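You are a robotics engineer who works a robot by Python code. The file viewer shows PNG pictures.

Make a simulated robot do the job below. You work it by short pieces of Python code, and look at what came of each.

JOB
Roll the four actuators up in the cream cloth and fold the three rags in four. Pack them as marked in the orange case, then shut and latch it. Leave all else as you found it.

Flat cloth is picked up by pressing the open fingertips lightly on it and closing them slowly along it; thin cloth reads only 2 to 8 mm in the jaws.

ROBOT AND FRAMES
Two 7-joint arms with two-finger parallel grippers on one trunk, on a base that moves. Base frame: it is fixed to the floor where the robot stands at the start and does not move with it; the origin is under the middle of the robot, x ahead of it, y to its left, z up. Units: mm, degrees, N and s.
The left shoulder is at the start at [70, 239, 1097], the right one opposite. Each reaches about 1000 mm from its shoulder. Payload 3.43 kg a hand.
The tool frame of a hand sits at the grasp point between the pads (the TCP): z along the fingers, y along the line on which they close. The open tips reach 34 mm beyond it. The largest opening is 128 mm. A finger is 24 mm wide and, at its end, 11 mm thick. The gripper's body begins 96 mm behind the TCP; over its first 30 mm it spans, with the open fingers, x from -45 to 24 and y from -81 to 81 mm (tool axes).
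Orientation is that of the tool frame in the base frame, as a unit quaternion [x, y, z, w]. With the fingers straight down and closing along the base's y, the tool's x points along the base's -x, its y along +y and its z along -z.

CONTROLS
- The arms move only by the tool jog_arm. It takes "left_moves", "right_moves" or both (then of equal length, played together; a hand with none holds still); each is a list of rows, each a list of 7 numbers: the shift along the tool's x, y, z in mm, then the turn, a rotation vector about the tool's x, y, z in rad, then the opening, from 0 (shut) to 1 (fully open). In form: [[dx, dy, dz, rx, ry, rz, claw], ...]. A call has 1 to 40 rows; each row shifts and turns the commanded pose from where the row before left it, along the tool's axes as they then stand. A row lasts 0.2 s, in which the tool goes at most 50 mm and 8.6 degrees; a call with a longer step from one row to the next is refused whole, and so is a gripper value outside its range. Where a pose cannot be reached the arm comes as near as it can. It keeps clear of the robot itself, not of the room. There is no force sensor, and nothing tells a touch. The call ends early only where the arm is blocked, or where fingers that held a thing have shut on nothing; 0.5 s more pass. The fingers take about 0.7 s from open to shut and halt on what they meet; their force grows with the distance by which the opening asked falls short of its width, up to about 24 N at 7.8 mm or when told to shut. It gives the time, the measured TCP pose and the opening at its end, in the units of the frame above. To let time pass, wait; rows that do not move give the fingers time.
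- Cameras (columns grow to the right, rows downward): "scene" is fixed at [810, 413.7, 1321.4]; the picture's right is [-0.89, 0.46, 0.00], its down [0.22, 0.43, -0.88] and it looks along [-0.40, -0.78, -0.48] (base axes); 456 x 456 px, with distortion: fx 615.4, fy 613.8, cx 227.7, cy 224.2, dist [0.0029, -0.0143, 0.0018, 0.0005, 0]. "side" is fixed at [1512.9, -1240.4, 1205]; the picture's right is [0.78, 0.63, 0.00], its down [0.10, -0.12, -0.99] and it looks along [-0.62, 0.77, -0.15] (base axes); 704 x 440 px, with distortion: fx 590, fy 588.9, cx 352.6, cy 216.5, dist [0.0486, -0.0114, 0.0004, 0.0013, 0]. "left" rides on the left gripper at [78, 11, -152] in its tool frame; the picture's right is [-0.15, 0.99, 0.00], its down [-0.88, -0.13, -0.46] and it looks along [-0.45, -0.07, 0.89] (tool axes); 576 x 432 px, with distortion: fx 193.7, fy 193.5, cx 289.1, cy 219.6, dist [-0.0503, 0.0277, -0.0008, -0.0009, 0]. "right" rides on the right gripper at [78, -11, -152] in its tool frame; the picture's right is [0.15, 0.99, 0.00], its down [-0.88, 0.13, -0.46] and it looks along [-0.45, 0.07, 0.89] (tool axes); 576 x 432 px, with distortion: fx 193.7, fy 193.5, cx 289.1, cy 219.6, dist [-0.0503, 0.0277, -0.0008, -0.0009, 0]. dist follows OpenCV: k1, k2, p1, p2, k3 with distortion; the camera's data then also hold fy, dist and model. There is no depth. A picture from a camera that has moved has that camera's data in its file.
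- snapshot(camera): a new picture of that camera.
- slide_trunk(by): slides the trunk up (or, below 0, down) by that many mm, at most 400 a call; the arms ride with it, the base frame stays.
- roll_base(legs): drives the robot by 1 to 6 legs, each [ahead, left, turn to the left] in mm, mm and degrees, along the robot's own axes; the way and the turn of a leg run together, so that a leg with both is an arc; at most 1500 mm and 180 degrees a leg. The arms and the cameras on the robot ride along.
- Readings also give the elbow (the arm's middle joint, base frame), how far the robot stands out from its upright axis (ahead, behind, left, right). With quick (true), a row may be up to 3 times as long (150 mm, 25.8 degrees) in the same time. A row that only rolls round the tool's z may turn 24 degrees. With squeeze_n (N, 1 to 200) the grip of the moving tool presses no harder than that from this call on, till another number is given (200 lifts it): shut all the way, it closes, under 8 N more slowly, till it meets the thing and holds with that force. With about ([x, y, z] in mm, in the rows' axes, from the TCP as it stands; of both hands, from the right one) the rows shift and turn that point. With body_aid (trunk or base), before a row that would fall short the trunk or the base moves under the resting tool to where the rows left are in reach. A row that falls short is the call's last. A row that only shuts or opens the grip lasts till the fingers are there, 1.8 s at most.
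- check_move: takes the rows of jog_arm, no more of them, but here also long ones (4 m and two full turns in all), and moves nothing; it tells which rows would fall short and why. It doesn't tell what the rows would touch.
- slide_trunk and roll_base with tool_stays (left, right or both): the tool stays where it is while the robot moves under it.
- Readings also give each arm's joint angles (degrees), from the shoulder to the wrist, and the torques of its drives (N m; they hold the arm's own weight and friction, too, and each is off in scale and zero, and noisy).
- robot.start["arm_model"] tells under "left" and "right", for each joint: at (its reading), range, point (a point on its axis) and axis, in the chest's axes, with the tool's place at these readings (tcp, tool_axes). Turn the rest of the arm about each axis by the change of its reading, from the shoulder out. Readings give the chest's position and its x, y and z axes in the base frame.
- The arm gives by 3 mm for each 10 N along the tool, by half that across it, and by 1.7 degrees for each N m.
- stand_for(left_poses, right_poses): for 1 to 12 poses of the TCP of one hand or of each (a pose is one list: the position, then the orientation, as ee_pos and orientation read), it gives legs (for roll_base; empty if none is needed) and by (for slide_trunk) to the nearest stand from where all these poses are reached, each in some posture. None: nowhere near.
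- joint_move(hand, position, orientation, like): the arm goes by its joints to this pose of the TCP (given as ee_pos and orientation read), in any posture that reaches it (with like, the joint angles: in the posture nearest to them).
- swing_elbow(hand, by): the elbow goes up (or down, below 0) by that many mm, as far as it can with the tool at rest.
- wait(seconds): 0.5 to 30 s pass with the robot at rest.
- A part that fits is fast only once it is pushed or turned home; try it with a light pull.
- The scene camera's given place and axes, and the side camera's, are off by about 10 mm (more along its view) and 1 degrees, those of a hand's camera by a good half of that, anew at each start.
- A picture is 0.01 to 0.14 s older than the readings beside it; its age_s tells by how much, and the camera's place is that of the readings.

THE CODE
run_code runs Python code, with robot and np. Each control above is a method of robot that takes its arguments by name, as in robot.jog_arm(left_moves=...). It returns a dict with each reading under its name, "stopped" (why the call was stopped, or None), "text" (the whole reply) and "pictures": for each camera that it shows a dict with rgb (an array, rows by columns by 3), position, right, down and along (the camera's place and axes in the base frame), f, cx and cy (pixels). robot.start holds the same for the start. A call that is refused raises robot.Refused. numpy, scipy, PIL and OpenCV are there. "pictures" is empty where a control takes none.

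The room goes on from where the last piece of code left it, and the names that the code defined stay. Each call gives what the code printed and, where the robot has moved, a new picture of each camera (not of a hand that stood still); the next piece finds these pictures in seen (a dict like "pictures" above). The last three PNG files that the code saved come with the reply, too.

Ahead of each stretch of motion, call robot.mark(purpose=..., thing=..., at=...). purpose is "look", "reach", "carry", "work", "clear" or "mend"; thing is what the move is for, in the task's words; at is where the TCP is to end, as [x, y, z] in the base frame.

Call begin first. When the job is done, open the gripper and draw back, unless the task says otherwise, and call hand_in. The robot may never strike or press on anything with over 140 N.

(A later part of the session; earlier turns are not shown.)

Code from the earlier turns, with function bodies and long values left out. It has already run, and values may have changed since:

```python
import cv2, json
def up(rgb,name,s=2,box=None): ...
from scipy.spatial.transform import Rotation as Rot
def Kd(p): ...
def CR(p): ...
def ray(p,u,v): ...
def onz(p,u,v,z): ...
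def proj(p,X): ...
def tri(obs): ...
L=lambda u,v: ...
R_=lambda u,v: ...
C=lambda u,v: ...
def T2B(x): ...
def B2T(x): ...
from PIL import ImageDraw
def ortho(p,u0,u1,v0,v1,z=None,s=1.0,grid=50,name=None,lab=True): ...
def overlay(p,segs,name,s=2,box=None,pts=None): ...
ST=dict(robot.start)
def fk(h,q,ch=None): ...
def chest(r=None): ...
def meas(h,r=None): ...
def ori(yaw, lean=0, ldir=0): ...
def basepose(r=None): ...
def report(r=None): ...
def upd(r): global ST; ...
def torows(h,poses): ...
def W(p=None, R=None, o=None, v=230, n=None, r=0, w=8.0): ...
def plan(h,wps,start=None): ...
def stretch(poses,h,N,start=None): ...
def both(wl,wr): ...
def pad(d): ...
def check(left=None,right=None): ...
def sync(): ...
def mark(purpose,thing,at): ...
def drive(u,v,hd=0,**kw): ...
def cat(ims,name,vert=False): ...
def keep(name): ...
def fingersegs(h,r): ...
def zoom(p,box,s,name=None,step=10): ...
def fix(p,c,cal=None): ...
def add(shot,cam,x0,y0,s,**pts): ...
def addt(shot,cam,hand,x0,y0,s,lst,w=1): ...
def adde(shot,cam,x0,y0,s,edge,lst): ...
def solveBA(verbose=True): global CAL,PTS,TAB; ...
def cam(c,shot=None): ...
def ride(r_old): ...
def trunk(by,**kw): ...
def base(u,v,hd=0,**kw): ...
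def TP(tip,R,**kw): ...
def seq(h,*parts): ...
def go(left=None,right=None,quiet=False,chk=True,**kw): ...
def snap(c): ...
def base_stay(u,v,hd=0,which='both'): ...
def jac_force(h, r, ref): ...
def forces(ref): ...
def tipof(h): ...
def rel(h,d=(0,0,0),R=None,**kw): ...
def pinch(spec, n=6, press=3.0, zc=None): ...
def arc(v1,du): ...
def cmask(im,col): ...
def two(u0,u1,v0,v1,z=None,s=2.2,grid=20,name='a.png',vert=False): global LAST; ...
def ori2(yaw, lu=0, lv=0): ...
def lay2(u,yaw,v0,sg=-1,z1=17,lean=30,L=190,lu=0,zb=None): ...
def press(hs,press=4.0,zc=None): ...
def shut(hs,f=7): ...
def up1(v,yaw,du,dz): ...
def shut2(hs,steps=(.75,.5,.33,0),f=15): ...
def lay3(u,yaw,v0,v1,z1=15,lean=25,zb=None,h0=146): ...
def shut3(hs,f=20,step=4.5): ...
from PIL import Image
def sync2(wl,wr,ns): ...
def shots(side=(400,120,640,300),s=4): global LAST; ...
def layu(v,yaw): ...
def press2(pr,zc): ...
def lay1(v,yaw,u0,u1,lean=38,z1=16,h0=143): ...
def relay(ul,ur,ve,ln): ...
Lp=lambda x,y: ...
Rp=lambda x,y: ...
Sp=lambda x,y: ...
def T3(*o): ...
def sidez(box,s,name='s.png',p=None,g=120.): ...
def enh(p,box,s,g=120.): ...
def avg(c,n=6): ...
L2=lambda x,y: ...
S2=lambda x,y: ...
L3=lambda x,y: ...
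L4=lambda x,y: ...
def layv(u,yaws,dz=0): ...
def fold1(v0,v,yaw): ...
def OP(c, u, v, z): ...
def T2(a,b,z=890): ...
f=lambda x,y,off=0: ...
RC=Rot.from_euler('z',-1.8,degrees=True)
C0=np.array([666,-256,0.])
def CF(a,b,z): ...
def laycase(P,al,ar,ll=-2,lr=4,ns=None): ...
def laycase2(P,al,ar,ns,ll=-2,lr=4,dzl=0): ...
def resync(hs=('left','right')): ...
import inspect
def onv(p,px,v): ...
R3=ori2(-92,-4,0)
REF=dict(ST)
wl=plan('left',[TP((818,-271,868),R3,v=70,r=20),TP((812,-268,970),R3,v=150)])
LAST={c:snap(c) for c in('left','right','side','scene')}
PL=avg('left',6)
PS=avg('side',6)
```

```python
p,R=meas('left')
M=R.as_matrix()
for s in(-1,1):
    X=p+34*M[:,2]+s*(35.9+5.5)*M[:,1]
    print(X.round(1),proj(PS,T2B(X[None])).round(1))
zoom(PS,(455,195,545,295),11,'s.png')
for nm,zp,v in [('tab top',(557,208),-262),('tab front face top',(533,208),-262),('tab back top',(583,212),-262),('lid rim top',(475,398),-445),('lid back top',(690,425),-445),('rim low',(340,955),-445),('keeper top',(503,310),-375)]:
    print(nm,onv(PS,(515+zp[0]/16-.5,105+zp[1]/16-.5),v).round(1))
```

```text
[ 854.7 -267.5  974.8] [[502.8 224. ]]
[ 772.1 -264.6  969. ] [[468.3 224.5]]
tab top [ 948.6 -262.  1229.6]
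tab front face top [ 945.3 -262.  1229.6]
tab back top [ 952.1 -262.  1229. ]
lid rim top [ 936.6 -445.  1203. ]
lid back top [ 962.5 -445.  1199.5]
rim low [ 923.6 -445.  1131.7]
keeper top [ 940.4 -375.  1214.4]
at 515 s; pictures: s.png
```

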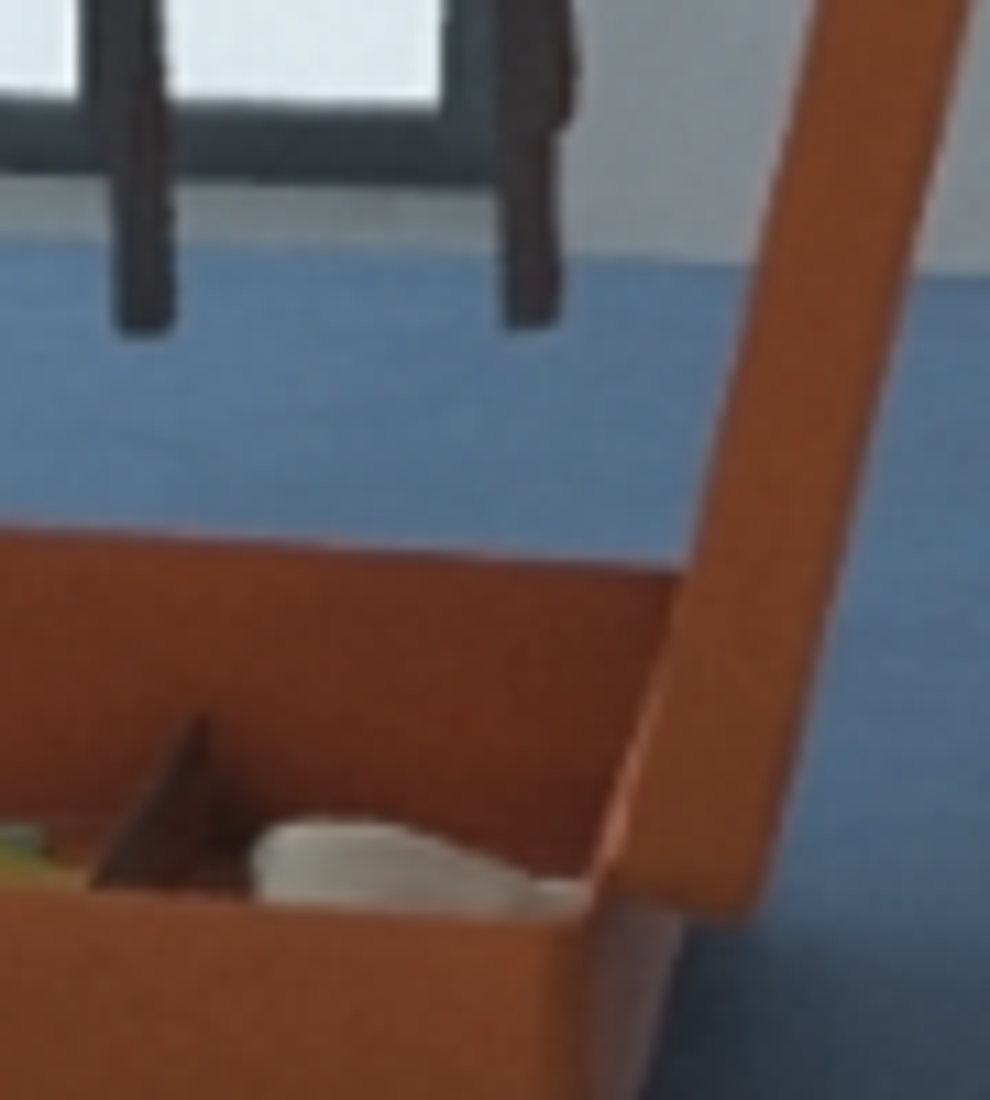

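```python
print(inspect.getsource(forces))
for nm,zp,v in [('lid lower inner',(607,893),-445),('lid lower back',(758,918),-445),('rim upper',(815,0),-445),('back upper',(968,0),-445),('case back rim',(580,922),-445),('rim mid',(690,570),-445)]:
    print(nm,onv(PS,(455+zp[0]/11-.5,195+zp[1]/11-.5),v).round(1))
print({k:(v['range'] if isinstance(v,dict) and 'range' in v else v) for k,v in robot.start['arm_model']['left'].items()} if isinstance(robot.start['arm_model']['left'],dict) else robot.start['arm_model']['left'])
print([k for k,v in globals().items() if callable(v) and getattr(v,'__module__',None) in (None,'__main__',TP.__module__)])
```

```text
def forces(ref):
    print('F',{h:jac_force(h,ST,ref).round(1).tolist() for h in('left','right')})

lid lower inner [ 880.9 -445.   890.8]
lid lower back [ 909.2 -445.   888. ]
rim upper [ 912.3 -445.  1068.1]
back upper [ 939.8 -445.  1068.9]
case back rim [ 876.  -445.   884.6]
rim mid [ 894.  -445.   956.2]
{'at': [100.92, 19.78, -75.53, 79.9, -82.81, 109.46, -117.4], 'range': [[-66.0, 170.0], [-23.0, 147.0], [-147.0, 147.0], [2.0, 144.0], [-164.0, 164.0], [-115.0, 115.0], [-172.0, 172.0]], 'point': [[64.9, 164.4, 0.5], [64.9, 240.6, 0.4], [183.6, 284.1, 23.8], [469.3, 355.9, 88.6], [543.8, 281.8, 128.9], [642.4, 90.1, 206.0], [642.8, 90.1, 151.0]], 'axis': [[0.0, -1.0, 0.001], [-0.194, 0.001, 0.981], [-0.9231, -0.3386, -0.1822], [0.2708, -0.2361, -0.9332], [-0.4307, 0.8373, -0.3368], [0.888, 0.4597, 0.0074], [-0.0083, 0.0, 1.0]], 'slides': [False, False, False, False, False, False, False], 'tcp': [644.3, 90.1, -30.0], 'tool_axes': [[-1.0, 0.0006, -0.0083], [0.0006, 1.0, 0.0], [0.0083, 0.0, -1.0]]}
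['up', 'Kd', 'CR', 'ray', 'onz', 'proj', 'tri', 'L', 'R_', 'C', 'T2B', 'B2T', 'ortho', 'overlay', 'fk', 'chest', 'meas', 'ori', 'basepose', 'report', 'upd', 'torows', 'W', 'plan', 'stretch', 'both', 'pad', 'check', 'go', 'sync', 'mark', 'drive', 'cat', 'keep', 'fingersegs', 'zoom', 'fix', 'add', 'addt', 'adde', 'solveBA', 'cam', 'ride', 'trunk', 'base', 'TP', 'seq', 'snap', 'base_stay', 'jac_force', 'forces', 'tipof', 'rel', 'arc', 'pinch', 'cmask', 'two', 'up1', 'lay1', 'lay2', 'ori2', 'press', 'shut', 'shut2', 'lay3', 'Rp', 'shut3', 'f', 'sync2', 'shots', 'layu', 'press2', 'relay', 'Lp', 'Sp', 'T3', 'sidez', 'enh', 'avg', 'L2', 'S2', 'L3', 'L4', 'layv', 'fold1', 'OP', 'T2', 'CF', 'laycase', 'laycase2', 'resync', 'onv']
at 515 s; pictures: none, as the robot has not moved
```

```python
HA,HZ,TB=886.0,885.0,-256.0
def lidpt(phi,r,n,b=None):
    f=np.radians(phi); return CF(HA-r*np.cos(f)+n*np.sin(f),TB if b is None else b,HZ+r*np.sin(f)+n*np.cos(f))
def lidR(psi,beta):
    # left hand, camera toward -v; psi = pitch as a lid angle, beta = wrist swung toward +v in the lid plane
    return RC*Rot.from_rotvec([0,np.radians(psi-90),0])*Rot.from_rotvec([-np.radians(beta),0,0])*ori(-90)
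print(lidR(100,0).as_matrix().round(2), lidpt(100,351,7), lidpt(0,351,7))
def arcplan(b0,b1,d0,d1,r=334,n=7,o=20,N=24):
    out=[]
    for t in np.linspace(0,1,N):
        phi=100*(1-t); R=lidR(phi+d0+(d1-d0)*t,b0+(b1-b0)*t); tip=lidpt(phi,r,n)
        out.append((tip-34*R.as_matrix()[:,2],R,o))
    return out
for b0,b1,d0,d1 in [(45,45,-8,10),(45,20,-8,10),(45,0,-8,10),(45,45,-8,30),(45,20,-8,30),(30,30,-12,30),(20,0,-20,30)]:
    A=arcplan(b0,b1,d0,d1)
    pre=plan('left',[TP(lidpt(100,385,-60),A[0][1],o=20,n=8,r=10),TP(lidpt(100,385,7),A[0][1],n=3)])
    print((b0,b1,d0,d1),end=' '); check(left=pre+A)
```

```text
[[-0.  -1.  -0.2]
 [-1.   0.   0. ]
 [-0.   0.2 -1. ]] [ 953.7 -265.  1229.5] [ 535.1 -251.9  892. ]
(45, 45, -8, 10) 35 rows: left hand would fall short: row 10, 11, 12, 26, 27, 28, 29, 30, 31, 32, 33, 34, 35 (row 10: the arm is stretched; short by 8.0 mm and 0.0 degrees; another posture of the arm reaches the last pose; with body_aid the robot looks for a place from which the rows are in reach)
(45, 20, -8, 10) 35 rows: left hand would fall short: row 10, 11, 12, 25, 26, 27, 28, 29, 30, 31, 32, 33, 34, 35 (row 10: the arm is stretched; short by 8.0 mm and 0.0 degrees; another posture of the arm reaches the last pose; with body_aid the robot looks for a place from which the rows are in reach)
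(45, 0, -8, 10) 35 rows: left hand would fall short: row 10, 11, 12, 26, 27, 28, 29, 30, 31, 32, 33, 34, 35 (row 10: the arm is stretched; short by 8.0 mm and 0.0 degrees; another posture of the arm reaches the last pose; with body_aid the robot looks for a place from which the rows are in reach)
(45, 45, -8, 30) 35 rows: left hand would fall short: row 10, 11, 12, 27, 28, 29, 30, 31, 32, 33, 34, 35 (row 10: the arm is stretched; short by 8.0 mm and 0.0 degrees; another posture of the arm reaches the last pose; with body_aid the robot looks for a place from which the rows are in reach)
(45, 20, -8, 30) 35 rows: left hand would fall short: row 10, 11, 12, 27, 28, 29, 30, 31, 32, 33, 34, 35 (row 10: the arm is stretched; short by 8.0 mm and 0.0 degrees; the last pose is in reach with the trunk moved by 50.0 mm; with body_aid the robot looks for a place from which the rows are in reach)
(30, 30, -12, 30) 35 rows: left hand would fall short: row 10, 11, 12, 27, 28, 29, 30, 31, 32, 33, 34, 35 (row 10: the arm is stretched; short by 13.0 mm and 0.0 degrees; the last pose is in reach with the trunk moved by 50.0 mm; with body_aid the robot looks for a place from which the rows are in reach)
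(20, 0, -20, 30) 35 rows: left hand would fall short: row 11, 28, 29, 30, 31, 32, 33, 34, 35 (row 11: the arm is stretched; short by 12.0 mm and 0.0 degrees; another posture of the arm reaches the last pose; with body_aid the robot looks for a place from which the rows are in reach)
at 515 s; pictures: scene, side
```

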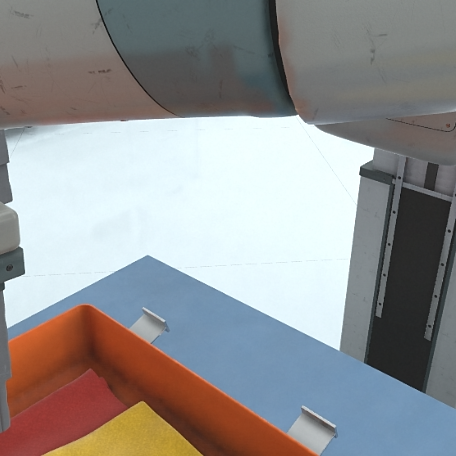

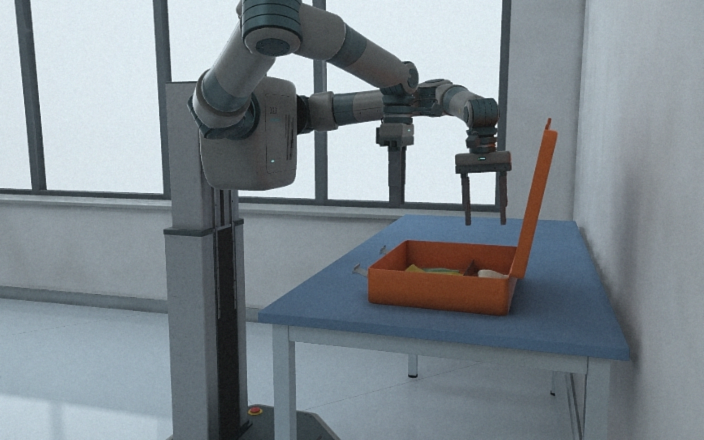

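```python
import re
def chk_txt(left=None,right=None):
    d,N=pad(dict(left=left,right=right))
    if N>40: d={h:[v[int(round(i))] for i in np.linspace(0,N-1,40)] for h,v in d.items()}
    return robot.check_move(**{h+'_moves':torows(h,v) for h,v in d.items()})['text']
def arc2(b0,b1,p0,p1,r=334,n=7,o=20,N=24):
    out=[]
    for t in np.linspace(0,1,N):
        phi=100*(1-t); R=lidR(p0+(p1-p0)*t,b0+(b1-b0)*t); tip=lidpt(phi,r,n)
        out.append((tip-34*R.as_matrix()[:,2],R,o))
    return out
for b0,b1 in [(30,0),(30,20),(30,40),(30,60)]:
  for p1 in (20,30,40,50):
    A=arc2(b0,b1,83,p1)
    pre=plan('left',[TP(lidpt(100,372,-60),A[0][1],o=20,n=8,r=10),TP(lidpt(100,370,7),A[0][1],n=3)])
    print((b0,b1,p1),chk_txt(left=pre+A)[:170])
```

```text
(30, 0, 20) left hand would fall short: row 11, 26, 27, 28, 29, 30, 31, 32, 33, 34, 35 (row 11: the arm is stretched; short by 5.0 mm and 0.0 degrees; another posture of the arm reac
(30, 0, 30) left hand would fall short: row 11, 27, 28, 29, 30, 31, 32, 33, 34, 35 (row 11: the arm is stretched; short by 5.0 mm and 0.0 degrees; another posture of the arm reaches 
(30, 0, 40) left hand would fall short: row 11, 29, 30, 31, 32, 33 (row 11: the arm is stretched; short by 5.0 mm and 0.0 degrees; another posture of the arm reaches the last pose; w
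(30, 0, 50) left hand would fall short: row 11, 31 (row 11: the arm is stretched; short by 5.0 mm and 0.0 degrees; another posture of the arm reaches the last pose; with body_aid the
(30, 20, 20) left hand would fall short: row 11, 26, 27, 28, 29, 30, 31, 32, 33, 34, 35 (row 11: the arm is stretched; short by 5.0 mm and 0.0 degrees; another posture of the arm reac
(30, 20, 30) left hand would fall short: row 11, 26, 27, 28, 29, 30, 31, 32, 33, 34, 35 (row 11: the arm is stretched; short by 5.0 mm and 0.0 degrees; the last pose is in reach with 
(30, 20, 40) left hand would fall short: row 11, 27, 28, 29, 30, 31, 32, 33, 34, 35 (row 11: the arm is stretched; short by 5.0 mm and 0.0 degrees; the last pose is in reach with the 
(30, 20, 50) left hand would fall short: row 11, 28, 29, 30, 31, 32, 33, 34, 35 (row 11: the arm is stretched; short by 5.0 mm and 0.0 degrees; the last pose is in reach with the trun
(30, 40, 20) left hand would fall short: row 11, 26, 27, 28, 29, 30, 31, 32, 33, 34, 35 (row 11: the arm is stretched; short by 5.0 mm and 0.0 degrees; another posture of the arm reac
(30, 40, 30) left hand would fall short: row 11, 26, 27, 28, 29, 30, 31, 32, 33, 34, 35 (row 11: the arm is stretched; short by 5.0 mm and 0.0 degrees; another posture of the arm reac
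(30, 40, 40) left hand would fall short: row 11, 27, 28, 29, 30, 31, 32, 33, 34, 35 (row 11: the arm is stretched; short by 5.0 mm and 0.0 degrees; the last pose is in reach with the 
(30, 40, 50) left hand would fall short: row 11, 28, 29, 30, 31, 32, 33, 34, 35 (row 11: the arm is stretched; short by 5.0 mm and 0.0 degrees; the last pose is in reach with the trun
(30, 60, 20) left hand would fall short: row 11, 26, 27, 28, 29, 30, 31, 32, 33, 34, 35 (row 11: the arm is stretched; short by 5.0 mm and 0.0 degrees; another posture of the arm reac
(30, 60, 30) left hand would fall short: row 11, 27, 28, 29, 30, 31, 32, 33 (row 11: the arm is stretched; short by 5.0 mm and 0.0 degrees; another posture of the arm reaches the last
(30, 60, 40) left hand would fall short: row 11, 28, 29, 30, 31 (row 11: the arm is stretched; short by 5.0 mm and 0.0 degrees; another posture of the arm reaches the last pose; with 
(30, 60, 50) left hand would fall short: row 11, 29, 30 (row 11: the arm is stretched; short by 5.0 mm and 0.0 degrees; another posture of the arm reaches the last pose; with body_aid
at 515 s; pictures: scene, side
```

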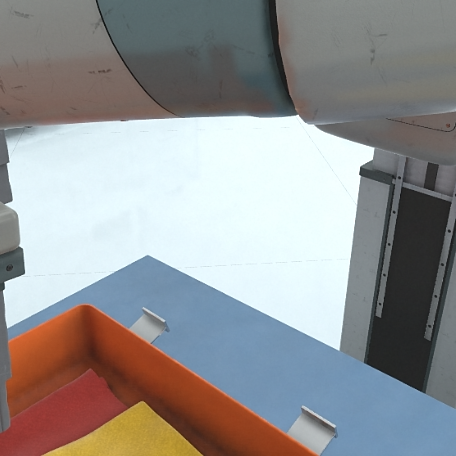

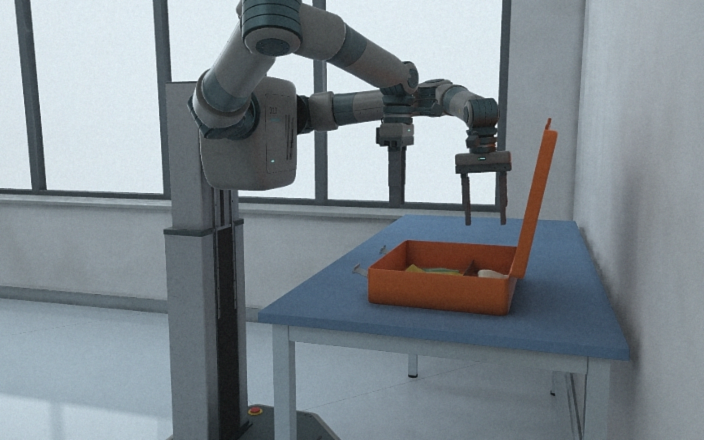

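```python
for b0,b1,p1 in [(30,0,20),(30,0,40),(30,0,50),(30,0,55),(30,-20,40),(30,-20,20),(30,40,40),(30,60,40)]:
    A=arc2(b0,b1,80,p1)
    pre=plan('left',[TP(lidpt(100,362,-60),A[0][1],o=20,n=8,r=10),TP(lidpt(100,360,7),A[0][1],n=3)])
    print((b0,b1,p1),chk_txt(left=pre+A))
    print('   wrist',[ (a[0]-236*a[1].as_matrix()[:,2]).round().tolist() for a in A[14::3]])
```

```text
(30, 0, 20) left hand would fall short: row 26, 27, 28, 29, 30, 31, 32, 33, 34, 35 (row 26: joint 4 at its end (1 is at the shoulder); short by 6.0 mm and 1.0 degrees; another posture of the arm reaches the last pose; with body_aid the robot looks for a place from which the rows are in reach)
   wrist [[441.0, -194.0, 1283.0], [373.0, -210.0, 1194.0], [325.0, -227.0, 1093.0], [298.0, -244.0, 984.0]]
(30, 0, 40) left hand would fall short: row 29, 30, 31, 32, 33 (row 29: joint 4 at its end (1 is at the shoulder); short by 24.0 mm and 2.0 degrees; another posture of the arm reaches the last pose; with body_aid the robot looks for a place from which the rows are in reach)
   wrist [[484.0, -195.0, 1319.0], [420.0, -211.0, 1244.0], [373.0, -228.0, 1158.0], [345.0, -246.0, 1066.0]]
(30, 0, 50) every row is in reach
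   wrist [[508.0, -196.0, 1334.0], [448.0, -212.0, 1265.0], [404.0, -229.0, 1185.0], [379.0, -247.0, 1099.0]]
(30, 0, 55) every row is in reach
   wrist [[520.0, -196.0, 1340.0], [463.0, -213.0, 1273.0], [421.0, -230.0, 1196.0], [397.0, -248.0, 1113.0]]
(30, -20, 40) every row is in reach
   wrist [[479.0, -252.0, 1324.0], [417.0, -281.0, 1245.0], [375.0, -310.0, 1154.0], [355.0, -339.0, 1055.0]]
(30, -20, 20) left hand would fall short: row 32, 33, 34, 35 (row 32: the arm would meet the robot's body; short by 16.0 mm and 2.0 degrees; another posture of the arm reaches the last pose; with body_aid the robot looks for a place from which the rows are in reach)
   wrist [[435.0, -251.0, 1287.0], [370.0, -279.0, 1194.0], [328.0, -308.0, 1090.0], [311.0, -337.0, 979.0]]
(30, 40, 40) left hand would fall short: row 27, 28, 29, 30, 31, 32, 33, 34, 35 (row 27: joint 4 at its end (1 is at the shoulder); short by 14.0 mm and 1.0 degrees; the last pose is in reach with the trunk moved by 50.0 mm; with body_aid the robot looks for a place from which the rows are in reach)
   wrist [[513.0, -92.0, 1281.0], [458.0, -85.0, 1204.0], [419.0, -79.0, 1117.0], [399.0, -74.0, 1025.0]]
(30, 60, 40) left hand would fall short: row 28, 29, 30, 31 (row 28: joint 4 at its end (1 is at the shoulder); short by 14.0 mm and 1.0 degrees; another posture of the arm reaches the last pose; with body_aid the robot looks for a place from which the rows are in reach)
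   wrist [[536.0, -50.0, 1250.0], [490.0, -37.0, 1166.0], [463.0, -25.0, 1074.0], [456.0, -15.0, 979.0]]
at 515 s; pictures: scene, side
```

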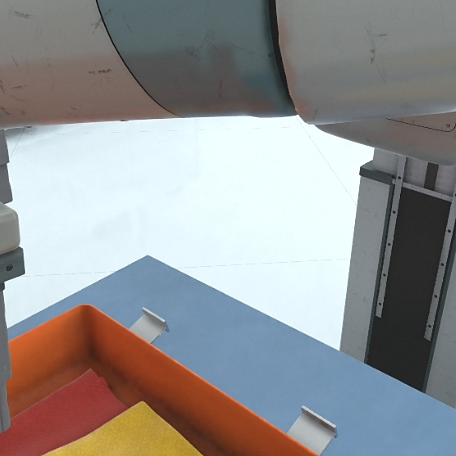

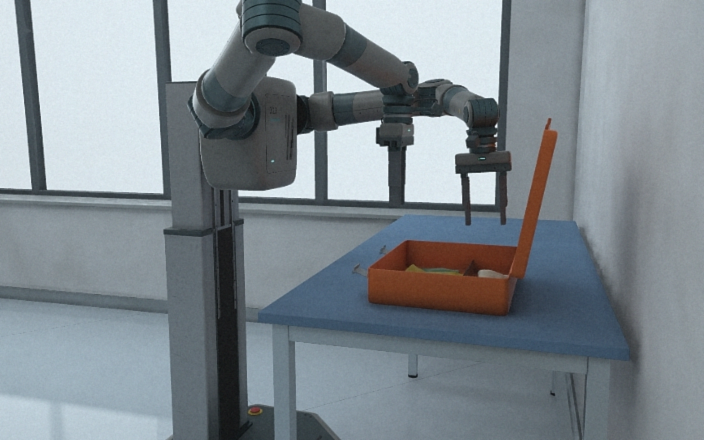

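```python
print([l for l in ST['text'].split('\n') if l.startswith(('trunk','stands'))])
def shiftp(A,d): return [(a[0]+np.array(d,float),a[1],a[2]) for a in A]
for dz in (120,200):
  for b0,b1 in [(20,-15),(20,0),(20,25)]:
    for p1 in (10,25,40):
      A=shiftp(arc2(b0,b1,85,p1),(0,0,-dz))
      pre=plan('left',[TP(lidpt(100,370,-60)-[0,0,dz],A[0][1],o=20,n=6,r=10),TP(lidpt(100,368,7)-[0,0,dz],A[0][1],n=3)])
      print((dz,b0,b1,p1),chk_txt(left=pre+A)[:200])
```

```text
['trunk travel left (down, up): [-729.0, 211.0]', 'stands out: [740.0, 300.0, 350.0, 610.0]']
(120, 20, -15, 10) left hand would fall short: row 28, 29, 30, 31, 32, 33 (row 28: joint 2, 6 at its end (1 is at the shoulder); short by 8.0 mm and 1.0 degrees; another posture of the arm reaches the last pose; with bo
(120, 20, -15, 25) left hand would fall short: row 31, 32, 33 (row 31: joint 2, 6 at its end (1 is at the shoulder); short by 9.0 mm and 1.0 degrees; another posture of the arm reaches the last pose; with body_aid the r
(120, 20, -15, 40) every row is in reach
(120, 20, 0, 10) left hand would fall short: row 29, 30, 31, 32, 33 (row 29: joint 2, 3, 6 at its end (1 is at the shoulder); short by 29.0 mm and 4.0 degrees; another posture of the arm reaches the last pose; with bo
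(120, 20, 0, 25) left hand would fall short: row 31, 32, 33 (row 31: joint 3, 6 at its end (1 is at the shoulder); short by 10.0 mm and 1.0 degrees; another posture of the arm reaches the last pose; with body_aid the 
(120, 20, 0, 40) every row is in reach
(120, 20, 25, 10) left hand would fall short: row 24, 25, 26, 27, 28, 29, 30, 31, 32, 33 (row 24: joint 4 at its end (1 is at the shoulder); short by 28.0 mm and 3.0 degrees; another posture of the arm reaches the last
(120, 20, 25, 25) left hand would fall short: row 25, 26, 27, 28, 29, 30, 31, 32, 33 (row 25: joint 4 at its end (1 is at the shoulder); short by 27.0 mm and 3.0 degrees; another posture of the arm reaches the last pos
(120, 20, 25, 40) left hand would fall short: row 26, 27, 28, 29, 30, 31, 32, 33 (row 26: joint 4 at its end (1 is at the shoulder); short by 6.0 mm and 1.0 degrees; another posture of the arm reaches the last pose; wi
(200, 20, -15, 10) left hand would fall short: row 28, 29, 30, 31, 32, 33 (row 28: joint 2, 3, 6 at its end (1 is at the shoulder); short by 8.0 mm and 1.0 degrees; another posture of the arm reaches the last pose; with
(200, 20, -15, 25) left hand would fall short: row 31, 32, 33 (row 31: joint 3, 6 at its end (1 is at the shoulder); short by 5.0 mm and 1.0 degrees; another posture of the arm reaches the last pose; with body_aid the r
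(200, 20, -15, 40) every row is in reach
(200, 20, 0, 10) left hand would fall short: row 28, 29, 30, 31, 32, 33 (row 28: joint 3, 6 at its end (1 is at the shoulder); short by 19.0 mm and 3.0 degrees; another posture of the arm reaches the last pose; with b
(200, 20, 0, 25) left hand would fall short: row 31, 32, 33 (row 31: joint 3, 5, 6 at its end (1 is at the shoulder); short by 19.0 mm and 2.0 degrees; another posture of the arm reaches the last pose; with body_aid t
(200, 20, 0, 40) every row is in reach
(200, 20, 25, 10) left hand would fall short: row 23, 24, 25, 26, 27, 28, 29, 30, 31, 32, 33 (row 23: joint 5 at its end (1 is at the shoulder); short by 15.0 mm and 2.0 degrees; another posture of the arm reaches the 
(200, 20, 25, 25) left hand would fall short: row 25, 26, 27, 28, 29, 30, 31, 32, 33 (row 25: joint 5 at its end (1 is at the shoulder); short by 26.0 mm and 3.0 degrees; another posture of the arm reaches the last pos
(200, 20, 25, 40) left hand would fall short: row 27, 28, 29, 30, 31, 32, 33 (row 27: joint 5 at its end (1 is at the shoulder); short by 26.0 mm and 2.0 degrees; another posture of the arm reaches the last pose; with
at 515 s; pictures: scene, side
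```

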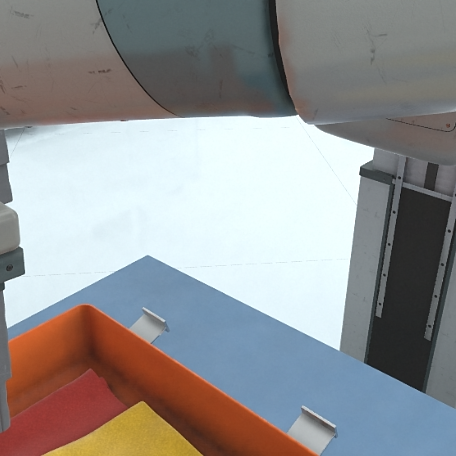

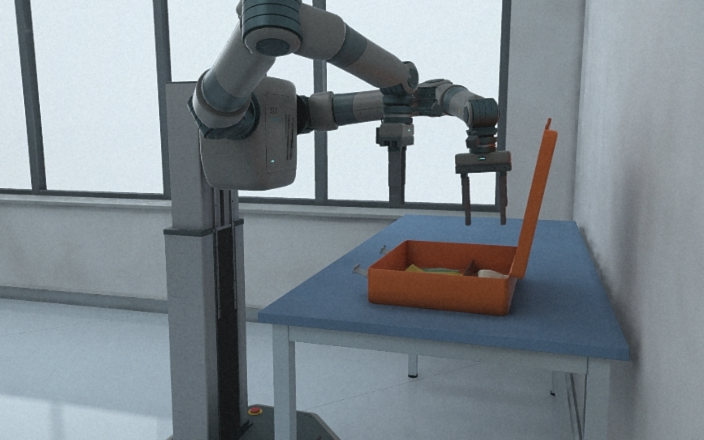

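```python
mark('reach','lid of the orange case',(950,-255,1278))
trunk(130)
resync(['left','right'])
R0=lidR(85,15)
wl=[TP((850,-264,1205),ori2(-92,-5,8),o=40,v=200,r=40),TP((915,-264,1256),R0,o=24,v=170)]
wr=[TP((560,-515,1100),ori2(0,-6,0),o=20,r=40),TP((505,-530,985),ori2(0,-10,0),o=14)]
d=both(wl,wr)
check(**d)
```

```text
7 rows: right hand would fall short: row 5, 6, 7 (row 5: joint 4 at its end (1 is at the shoulder); short by 11.0 mm and 1.0 degrees; the last pose is in reach with the trunk moved by 50.0 mm; with body_aid the robot looks for a place from which the rows are in reach)
at 517 s; pictures: scene, right, left, side
```

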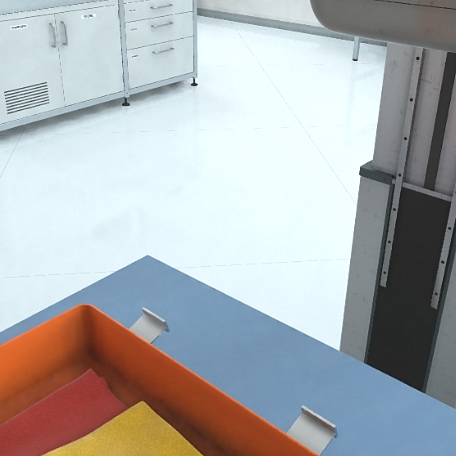

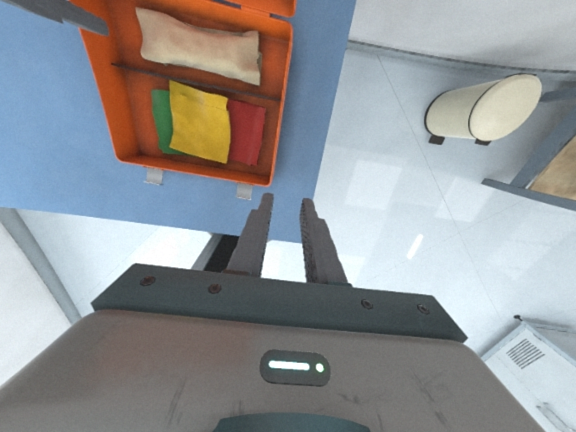

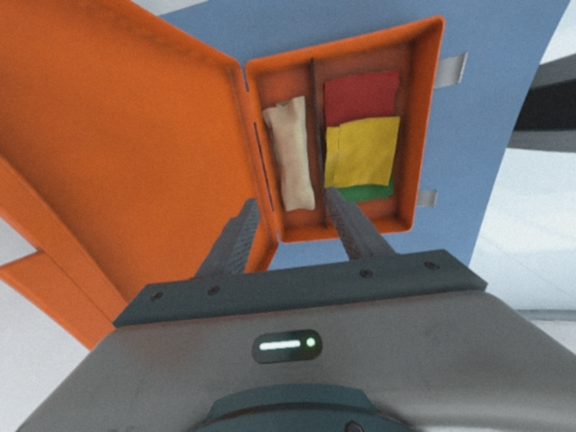

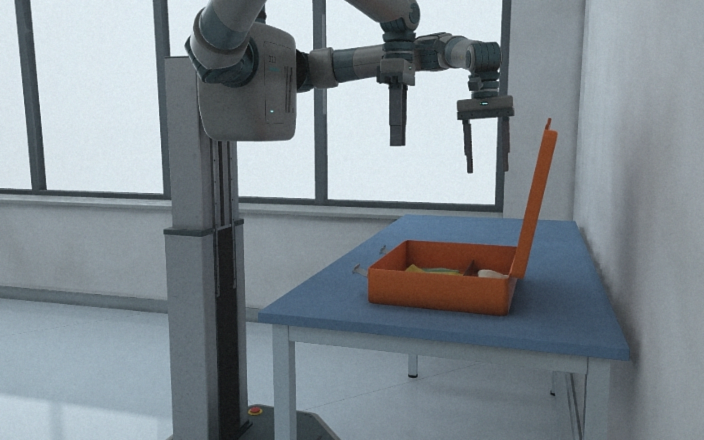

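```python
PL2=avg('left',4); PR2=avg('right',4)
def lidview(p,phi,n,r0,r1,b0,b1,s=3,name=None):
    Wd=int((b1-b0)*s);H=int((r1-r0)*s)
    bb,rr=np.meshgrid(b1-(np.arange(Wd)+.5)/s,r1-(np.arange(H)+.5)/s)
    f=np.radians(phi); a=HA-rr*np.cos(f)+n*np.sin(f); z=HZ+rr*np.sin(f)+n*np.cos(f)
    X=C0+RC.apply(np.stack([a.ravel()-666,bb.ravel()+256,z.ravel()],1)); X=T2B(X)
    uv=proj(p,X).astype(np.float32)
    im=Image.fromarray(cv2.remap(p['rgb'],uv[:,0].reshape(H,Wd),uv[:,1].reshape(H,Wd),cv2.INTER_CUBIC)); d=ImageDraw.Draw(im,'RGBA')
    for r in np.arange(np.ceil(r0/20)*20,r1,20): y=(r1-r)*s; d.line([(0,y),(Wd,y)],fill=(255,255,255,70)); d.text((2,y-11),str(int(r)),fill=(255,255,0,255))
    for b in np.arange(np.ceil(b0/20)*20,b1,20): x=(b1-b)*s; d.line([(x,0),(x,H)],fill=(255,255,255,70)); d.text((x+2,2),str(int(b)),fill=(255,255,0,255))
    if name: im.save(name)
    return im
lidview(PL2,100,2,-20,380,-470,-40,2.4,'a.png')
ortho(PR2,490,930,-490,-40,z=884,s=2.2,grid=20,name='b.png')
wr=[TP((600,-520,1080),ori2(0,0,0),o=20,r=40),TP((535,-530,945),ori2(0,-5,0),o=14)]
d=both(wl,wr)
check(**d)
```

```text
7 rows: every row is in reach
at 517 s; pictures: scene, side, a.png, b.png
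```

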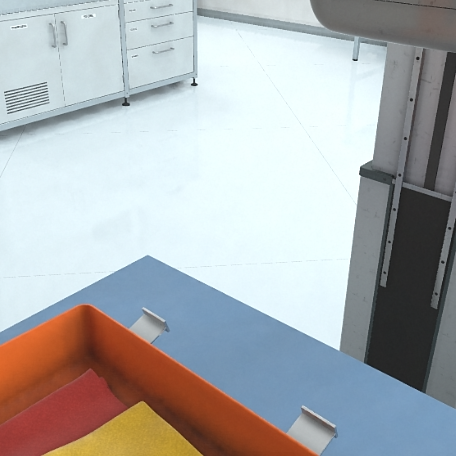

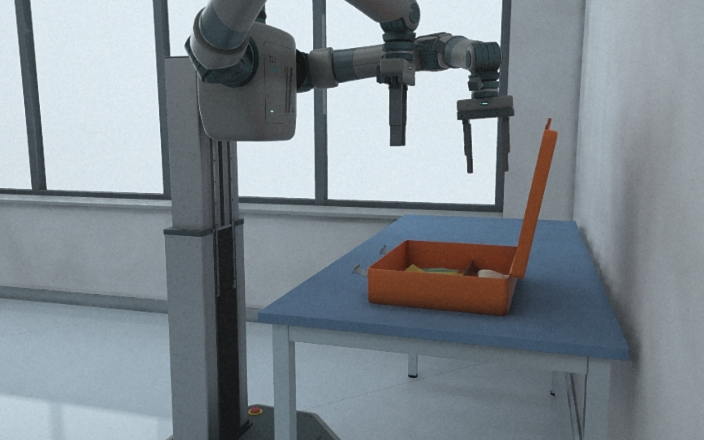

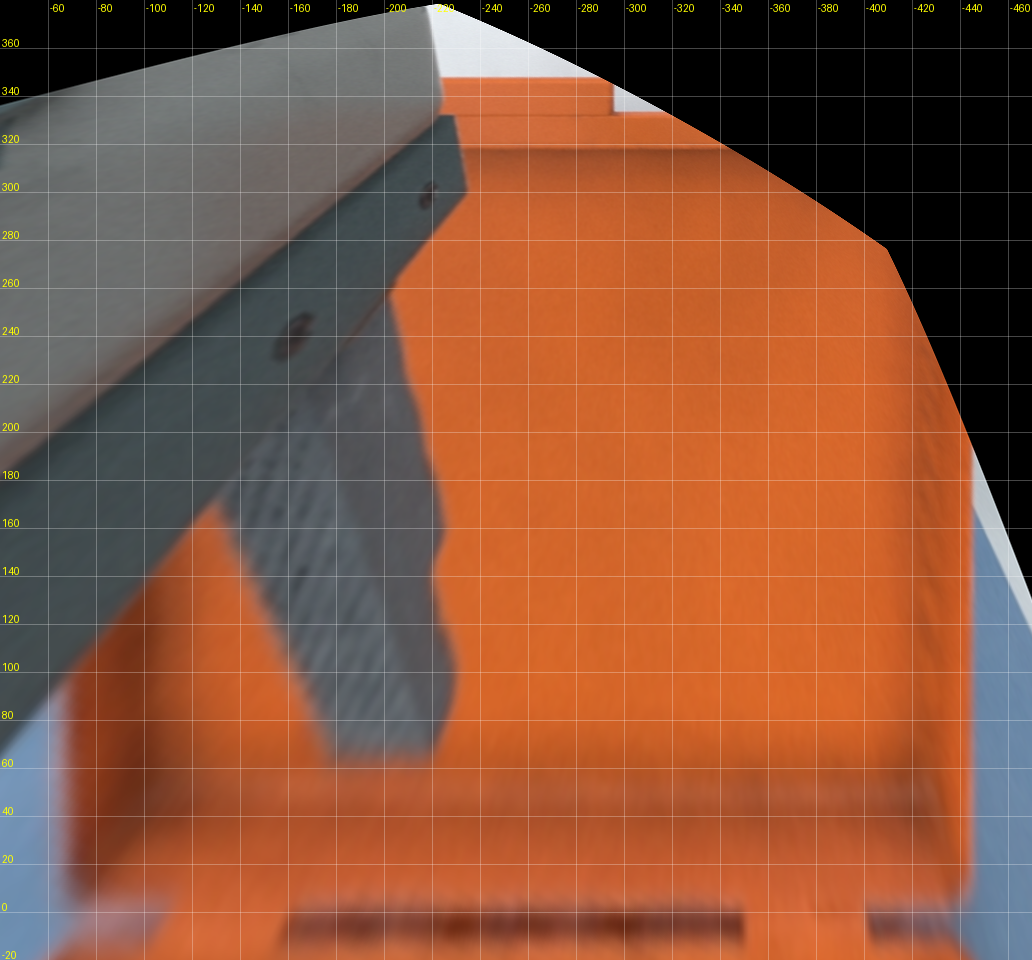

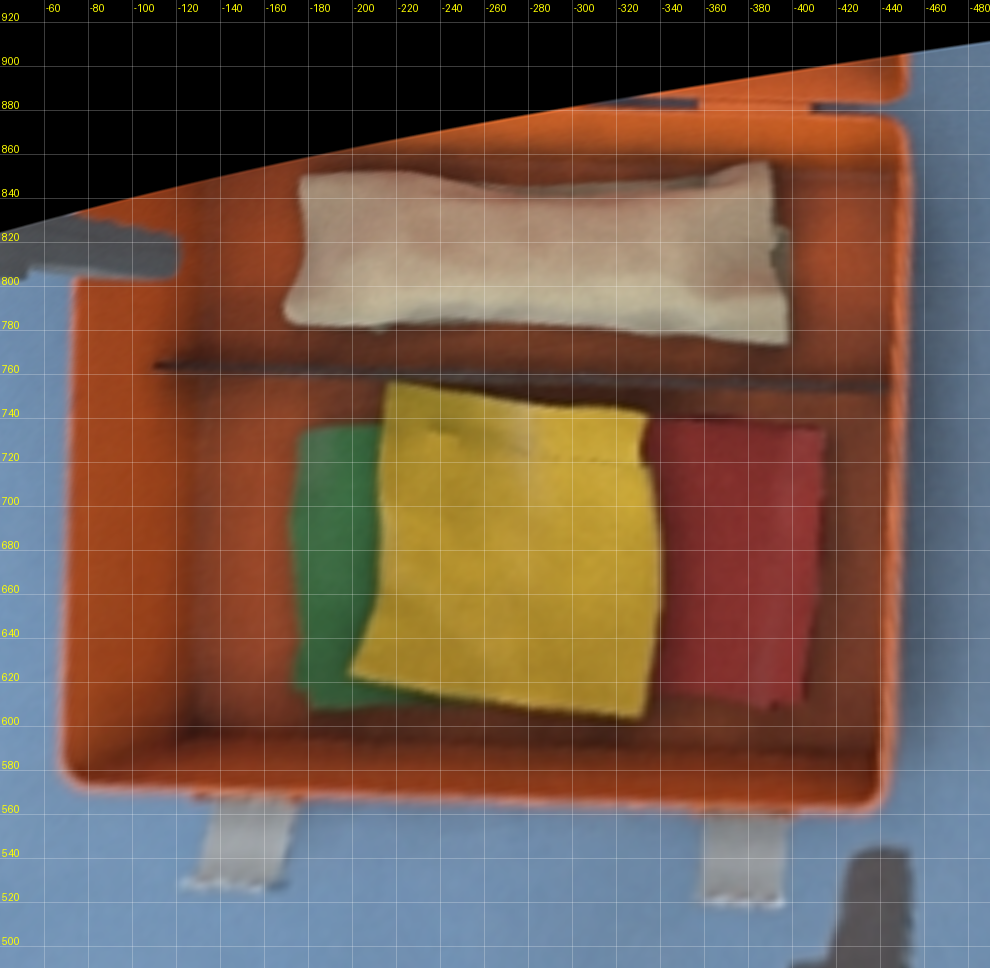

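```python
R0=lidR(85,15)
wl=[TP((850,-264,1205),ori2(-92,-5,8),o=40,v=200,r=40),TP((910,-264,1262),R0,o=26,v=170,r=20),TP(lidpt(100,372,6),R0,v=110,r=10),TP(lidpt(100,331,7.5),R0,v=60)]
wr=[TP((600,-520,1080),ori2(0,0,0),o=20,r=40),TP((535,-530,945),ori2(0,-5,0),o=14)]
d=both(wl,wr)
print([ (a[0]+34*a[1].as_matrix()[:,2]).round().tolist() for a in d['left']])
mark('reach','lid of the orange case',lidpt(100,331,7.5)-34*R0.as_matrix()[:,2])
go(**d)
LAST={c:snap(c) for c in('left','right','side')}
zoom(LAST['side'],(505,75,585,165),11,'s.png')
```

```text
[[821.0, -267.0, 1122.0], [834.0, -266.0, 1159.0], [848.0, -264.0, 1194.0], [868.0, -264.0, 1222.0], [892.0, -264.0, 1245.0], [915.0, -264.0, 1259.0], [936.0, -265.0, 1255.0], [954.0, -265.0, 1249.0], [955.0, -265.0, 1238.0], [953.0, -265.0, 1227.0], [951.0, -265.0, 1215.0], [951.0, -265.0, 1210.0]]
t 521.1 stopped None base [ 133.4 -239.9   -1.2] chest z 1380.9
left tcp [ 948.2 -253.5 1242.5] tip [ 950.8 -262.6 1209.8] err [0.  2.5 0.1] rerr 0.3 open 25.8 q [98.0, 2.3, -92.7, 36.5, -73.5, 82.1, -57.2] elb [ 631.3  -21.2 1440. ]
   tau [23.77, -0.2, 10.61, -4.03, 0.23, -0.56, -0.4]
right tcp [ 530.8 -530.1  979.5] tip [ 533.6 -530.3  945.6] err [-1.2 -0.1  0.6] rerr 0.5 open 15.6 q [88.9, 57.6, -123.3, 136.7, -122.2, 67.6, 85.6] elb [ 442.9 -827.8 1357.9]
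   tau [16.19, -1.06, 8.08, 6.88, -0.22, 0.02, 0.0]
at 521 s; pictures: scene, right, left, side, s.png
```

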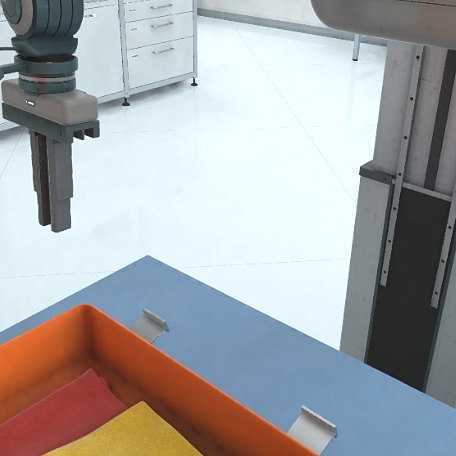

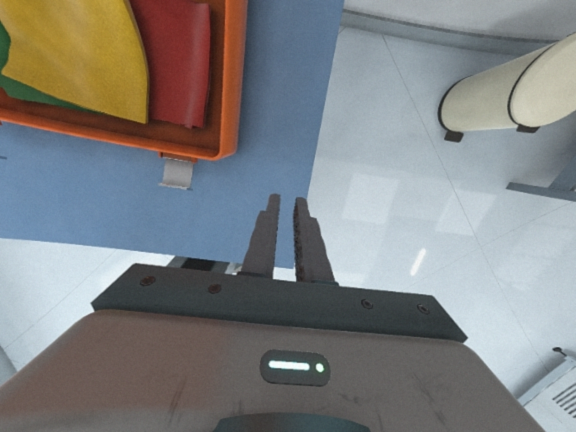

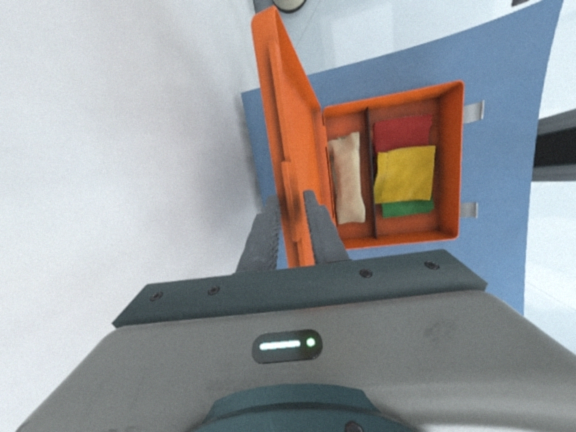

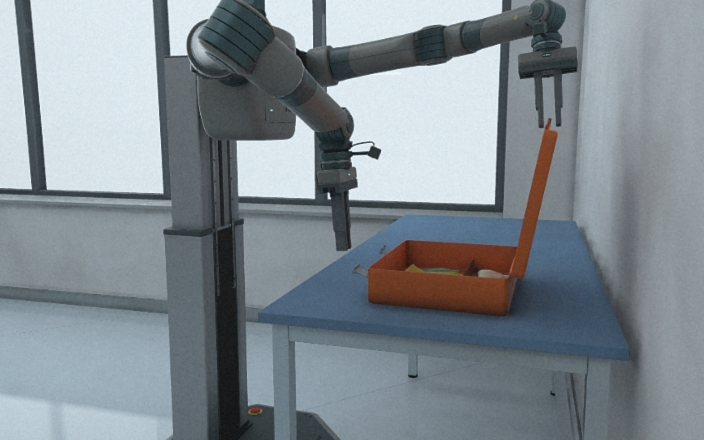

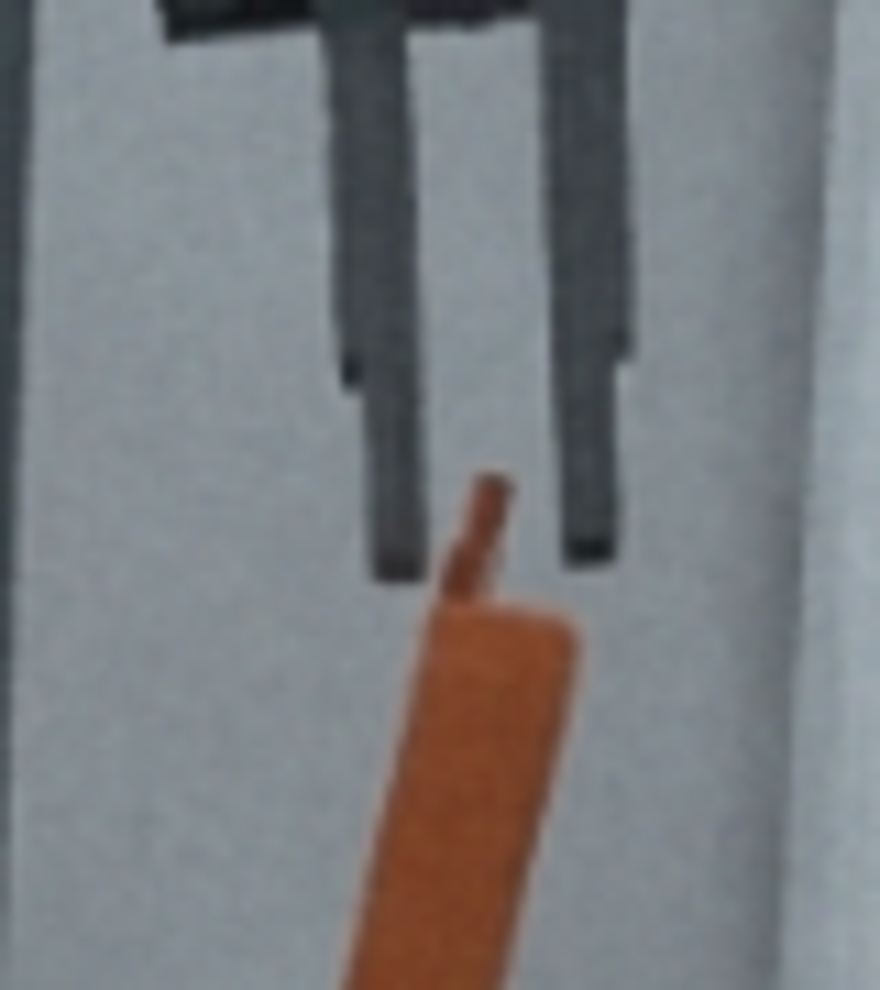

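```python
def ease(N,a=.45,b=.45):
    wt=np.ones(N); wt[0]=a*.8; wt[1]=min(1,a*1.3); wt[2]=min(1,a*1.9); wt[-1]=b; wt[-2]=min(1,b*1.8); return np.cumsum(wt)/wt.sum()
def ph1(t):
    phi=100-42*t; R=lidR(85-21*t,15-9*t); tip=lidpt(phi,331.5,7.5)
    return (tip-34*R.as_matrix()[:,2],R,26.)
def ph2(t,phi0=58,end=0):
    phi=phi0+(end-phi0)*t; psi=64-19*t; R=lidR(psi,6*(1-t)); g=np.interp(t,[0,.1,1],[26,46,90]); s=17+11*t
    M=R.as_matrix(); f=np.radians(psi); up_=RC.apply([np.sin(f),0,np.cos(f)]); zz=RC.apply([np.cos(f),0,-np.sin(f)])
    tip=lidpt(phi,348,3.5)+s*zz+g/2*up_
    return (tip-34*M[:,2],R,float(g))
A1=[ph1(t) for t in ease(14)]
A2=[ph2(t) for t in ease(20)]
print(chk_txt(left=A1+A2)); print(A1[-1][0],ph2(0)[0])
mark('work','lid of the orange case',A1[-1][0])
REF=dict(ST)
go(left=A1)
forces(REF)
LAST={c:snap(c) for c in('left','right','side')}
zoom(LAST['side'],(400,90,540,300),5,'s.png')
```

```text
every row is in reach
[ 702.  -253.6 1200.5] [ 709.  -253.8 1202.8]
t 525.1 stopped None base [ 133.4 -239.9   -1.2] chest z 1378.8
left tcp [ 701.2 -251.7 1200.4] tip [ 716.  -255.7 1170. ] err [-0.7  1.9 -0.1] rerr 0.1 open 25.8 q [107.3, 19.1, -104.3, 119.5, -107.6, 73.3, 12.7] elb [ 607.3  105.7 1495. ]
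   tau [17.32, -0.43, 14.96, -5.37, -0.59, -0.3, -0.44]
right tcp [ 530.2 -529.8  979.5] tip [ 533.  -530.   945.6] err [-1.8  0.2  0.6] rerr 0.4 open 15.6 q [89.1, 57.6, -123.2, 136.8, -121.8, 67.7, 85.5] elb [ 442.5 -828.7 1357. ]
   tau [16.6, -1.15, 7.77, 6.85, -0.23, -0.08, -0.06]
F {'left': [-3.8, 1.1, 1.8], 'right': [-0.1, -0.3, 0.3]}
at 525 s; pictures: scene, left, side, s.png
```

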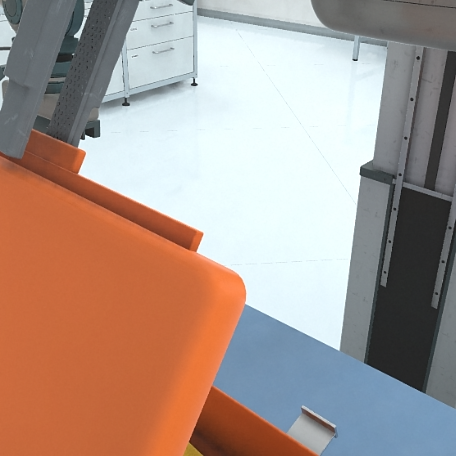

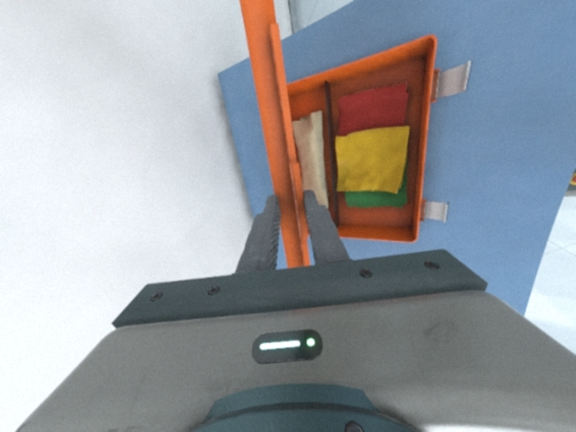

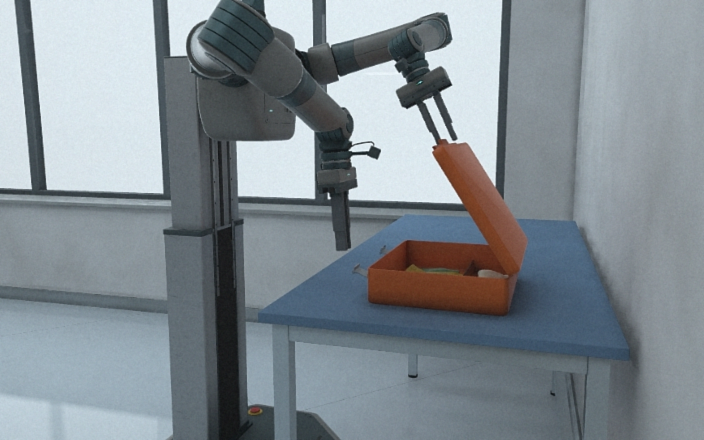

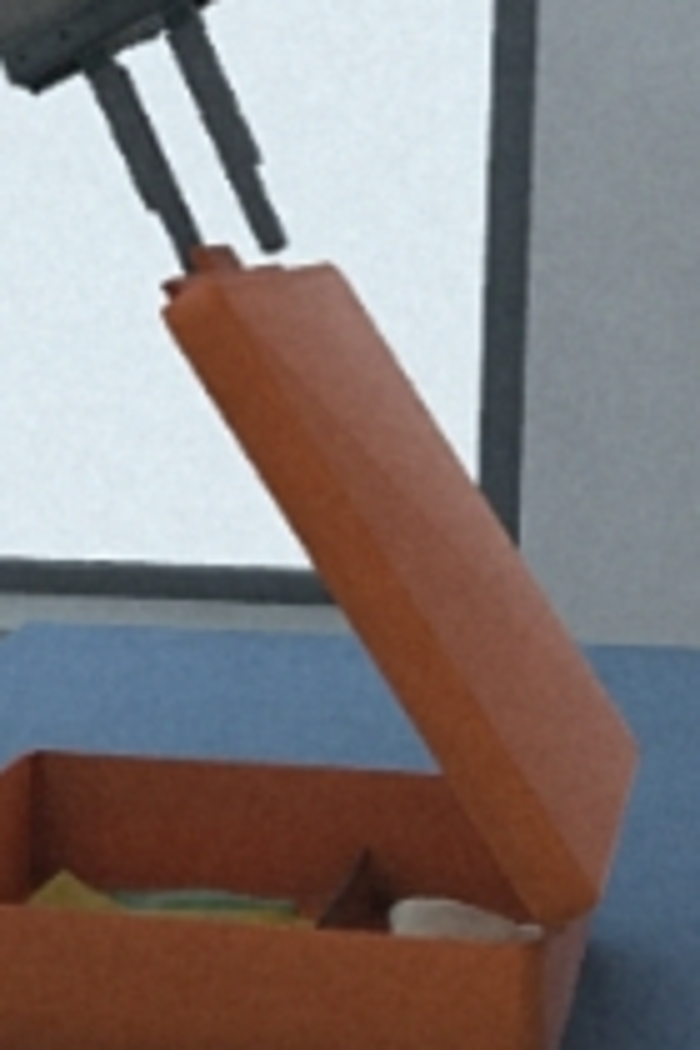

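```python
def drawlid(p,phi,box,s):
    im=zoom(p,box,s); d=ImageDraw.Draw(im)
    polys=[[(348,3.5,-296),(348,3.5,-216),(348,10.5,-216),(348,10.5,-296),(348,3.5,-296)],[(5,0,-445),(322,0,-445)],[(333,0,-420),(333,0,-92)],[(322,28,-430),(322,28,-85)]]
    for pl in polys:
        uv=proj(p,T2B(np.array([lidpt(phi,*x) for x in pl])))
        d.line([((u+.5-box[0])*s,(v+.5-box[1])*s) for u,v in uv],fill=(0,255,255),width=1)
    return im
cat([drawlid(LAST['left'],56.6,(230,120,370,280),5),drawlid(LAST['side'],56.6,(415,120,485,200),10)],'a.png')
```

```text
at 525 s; pictures: a.png
```

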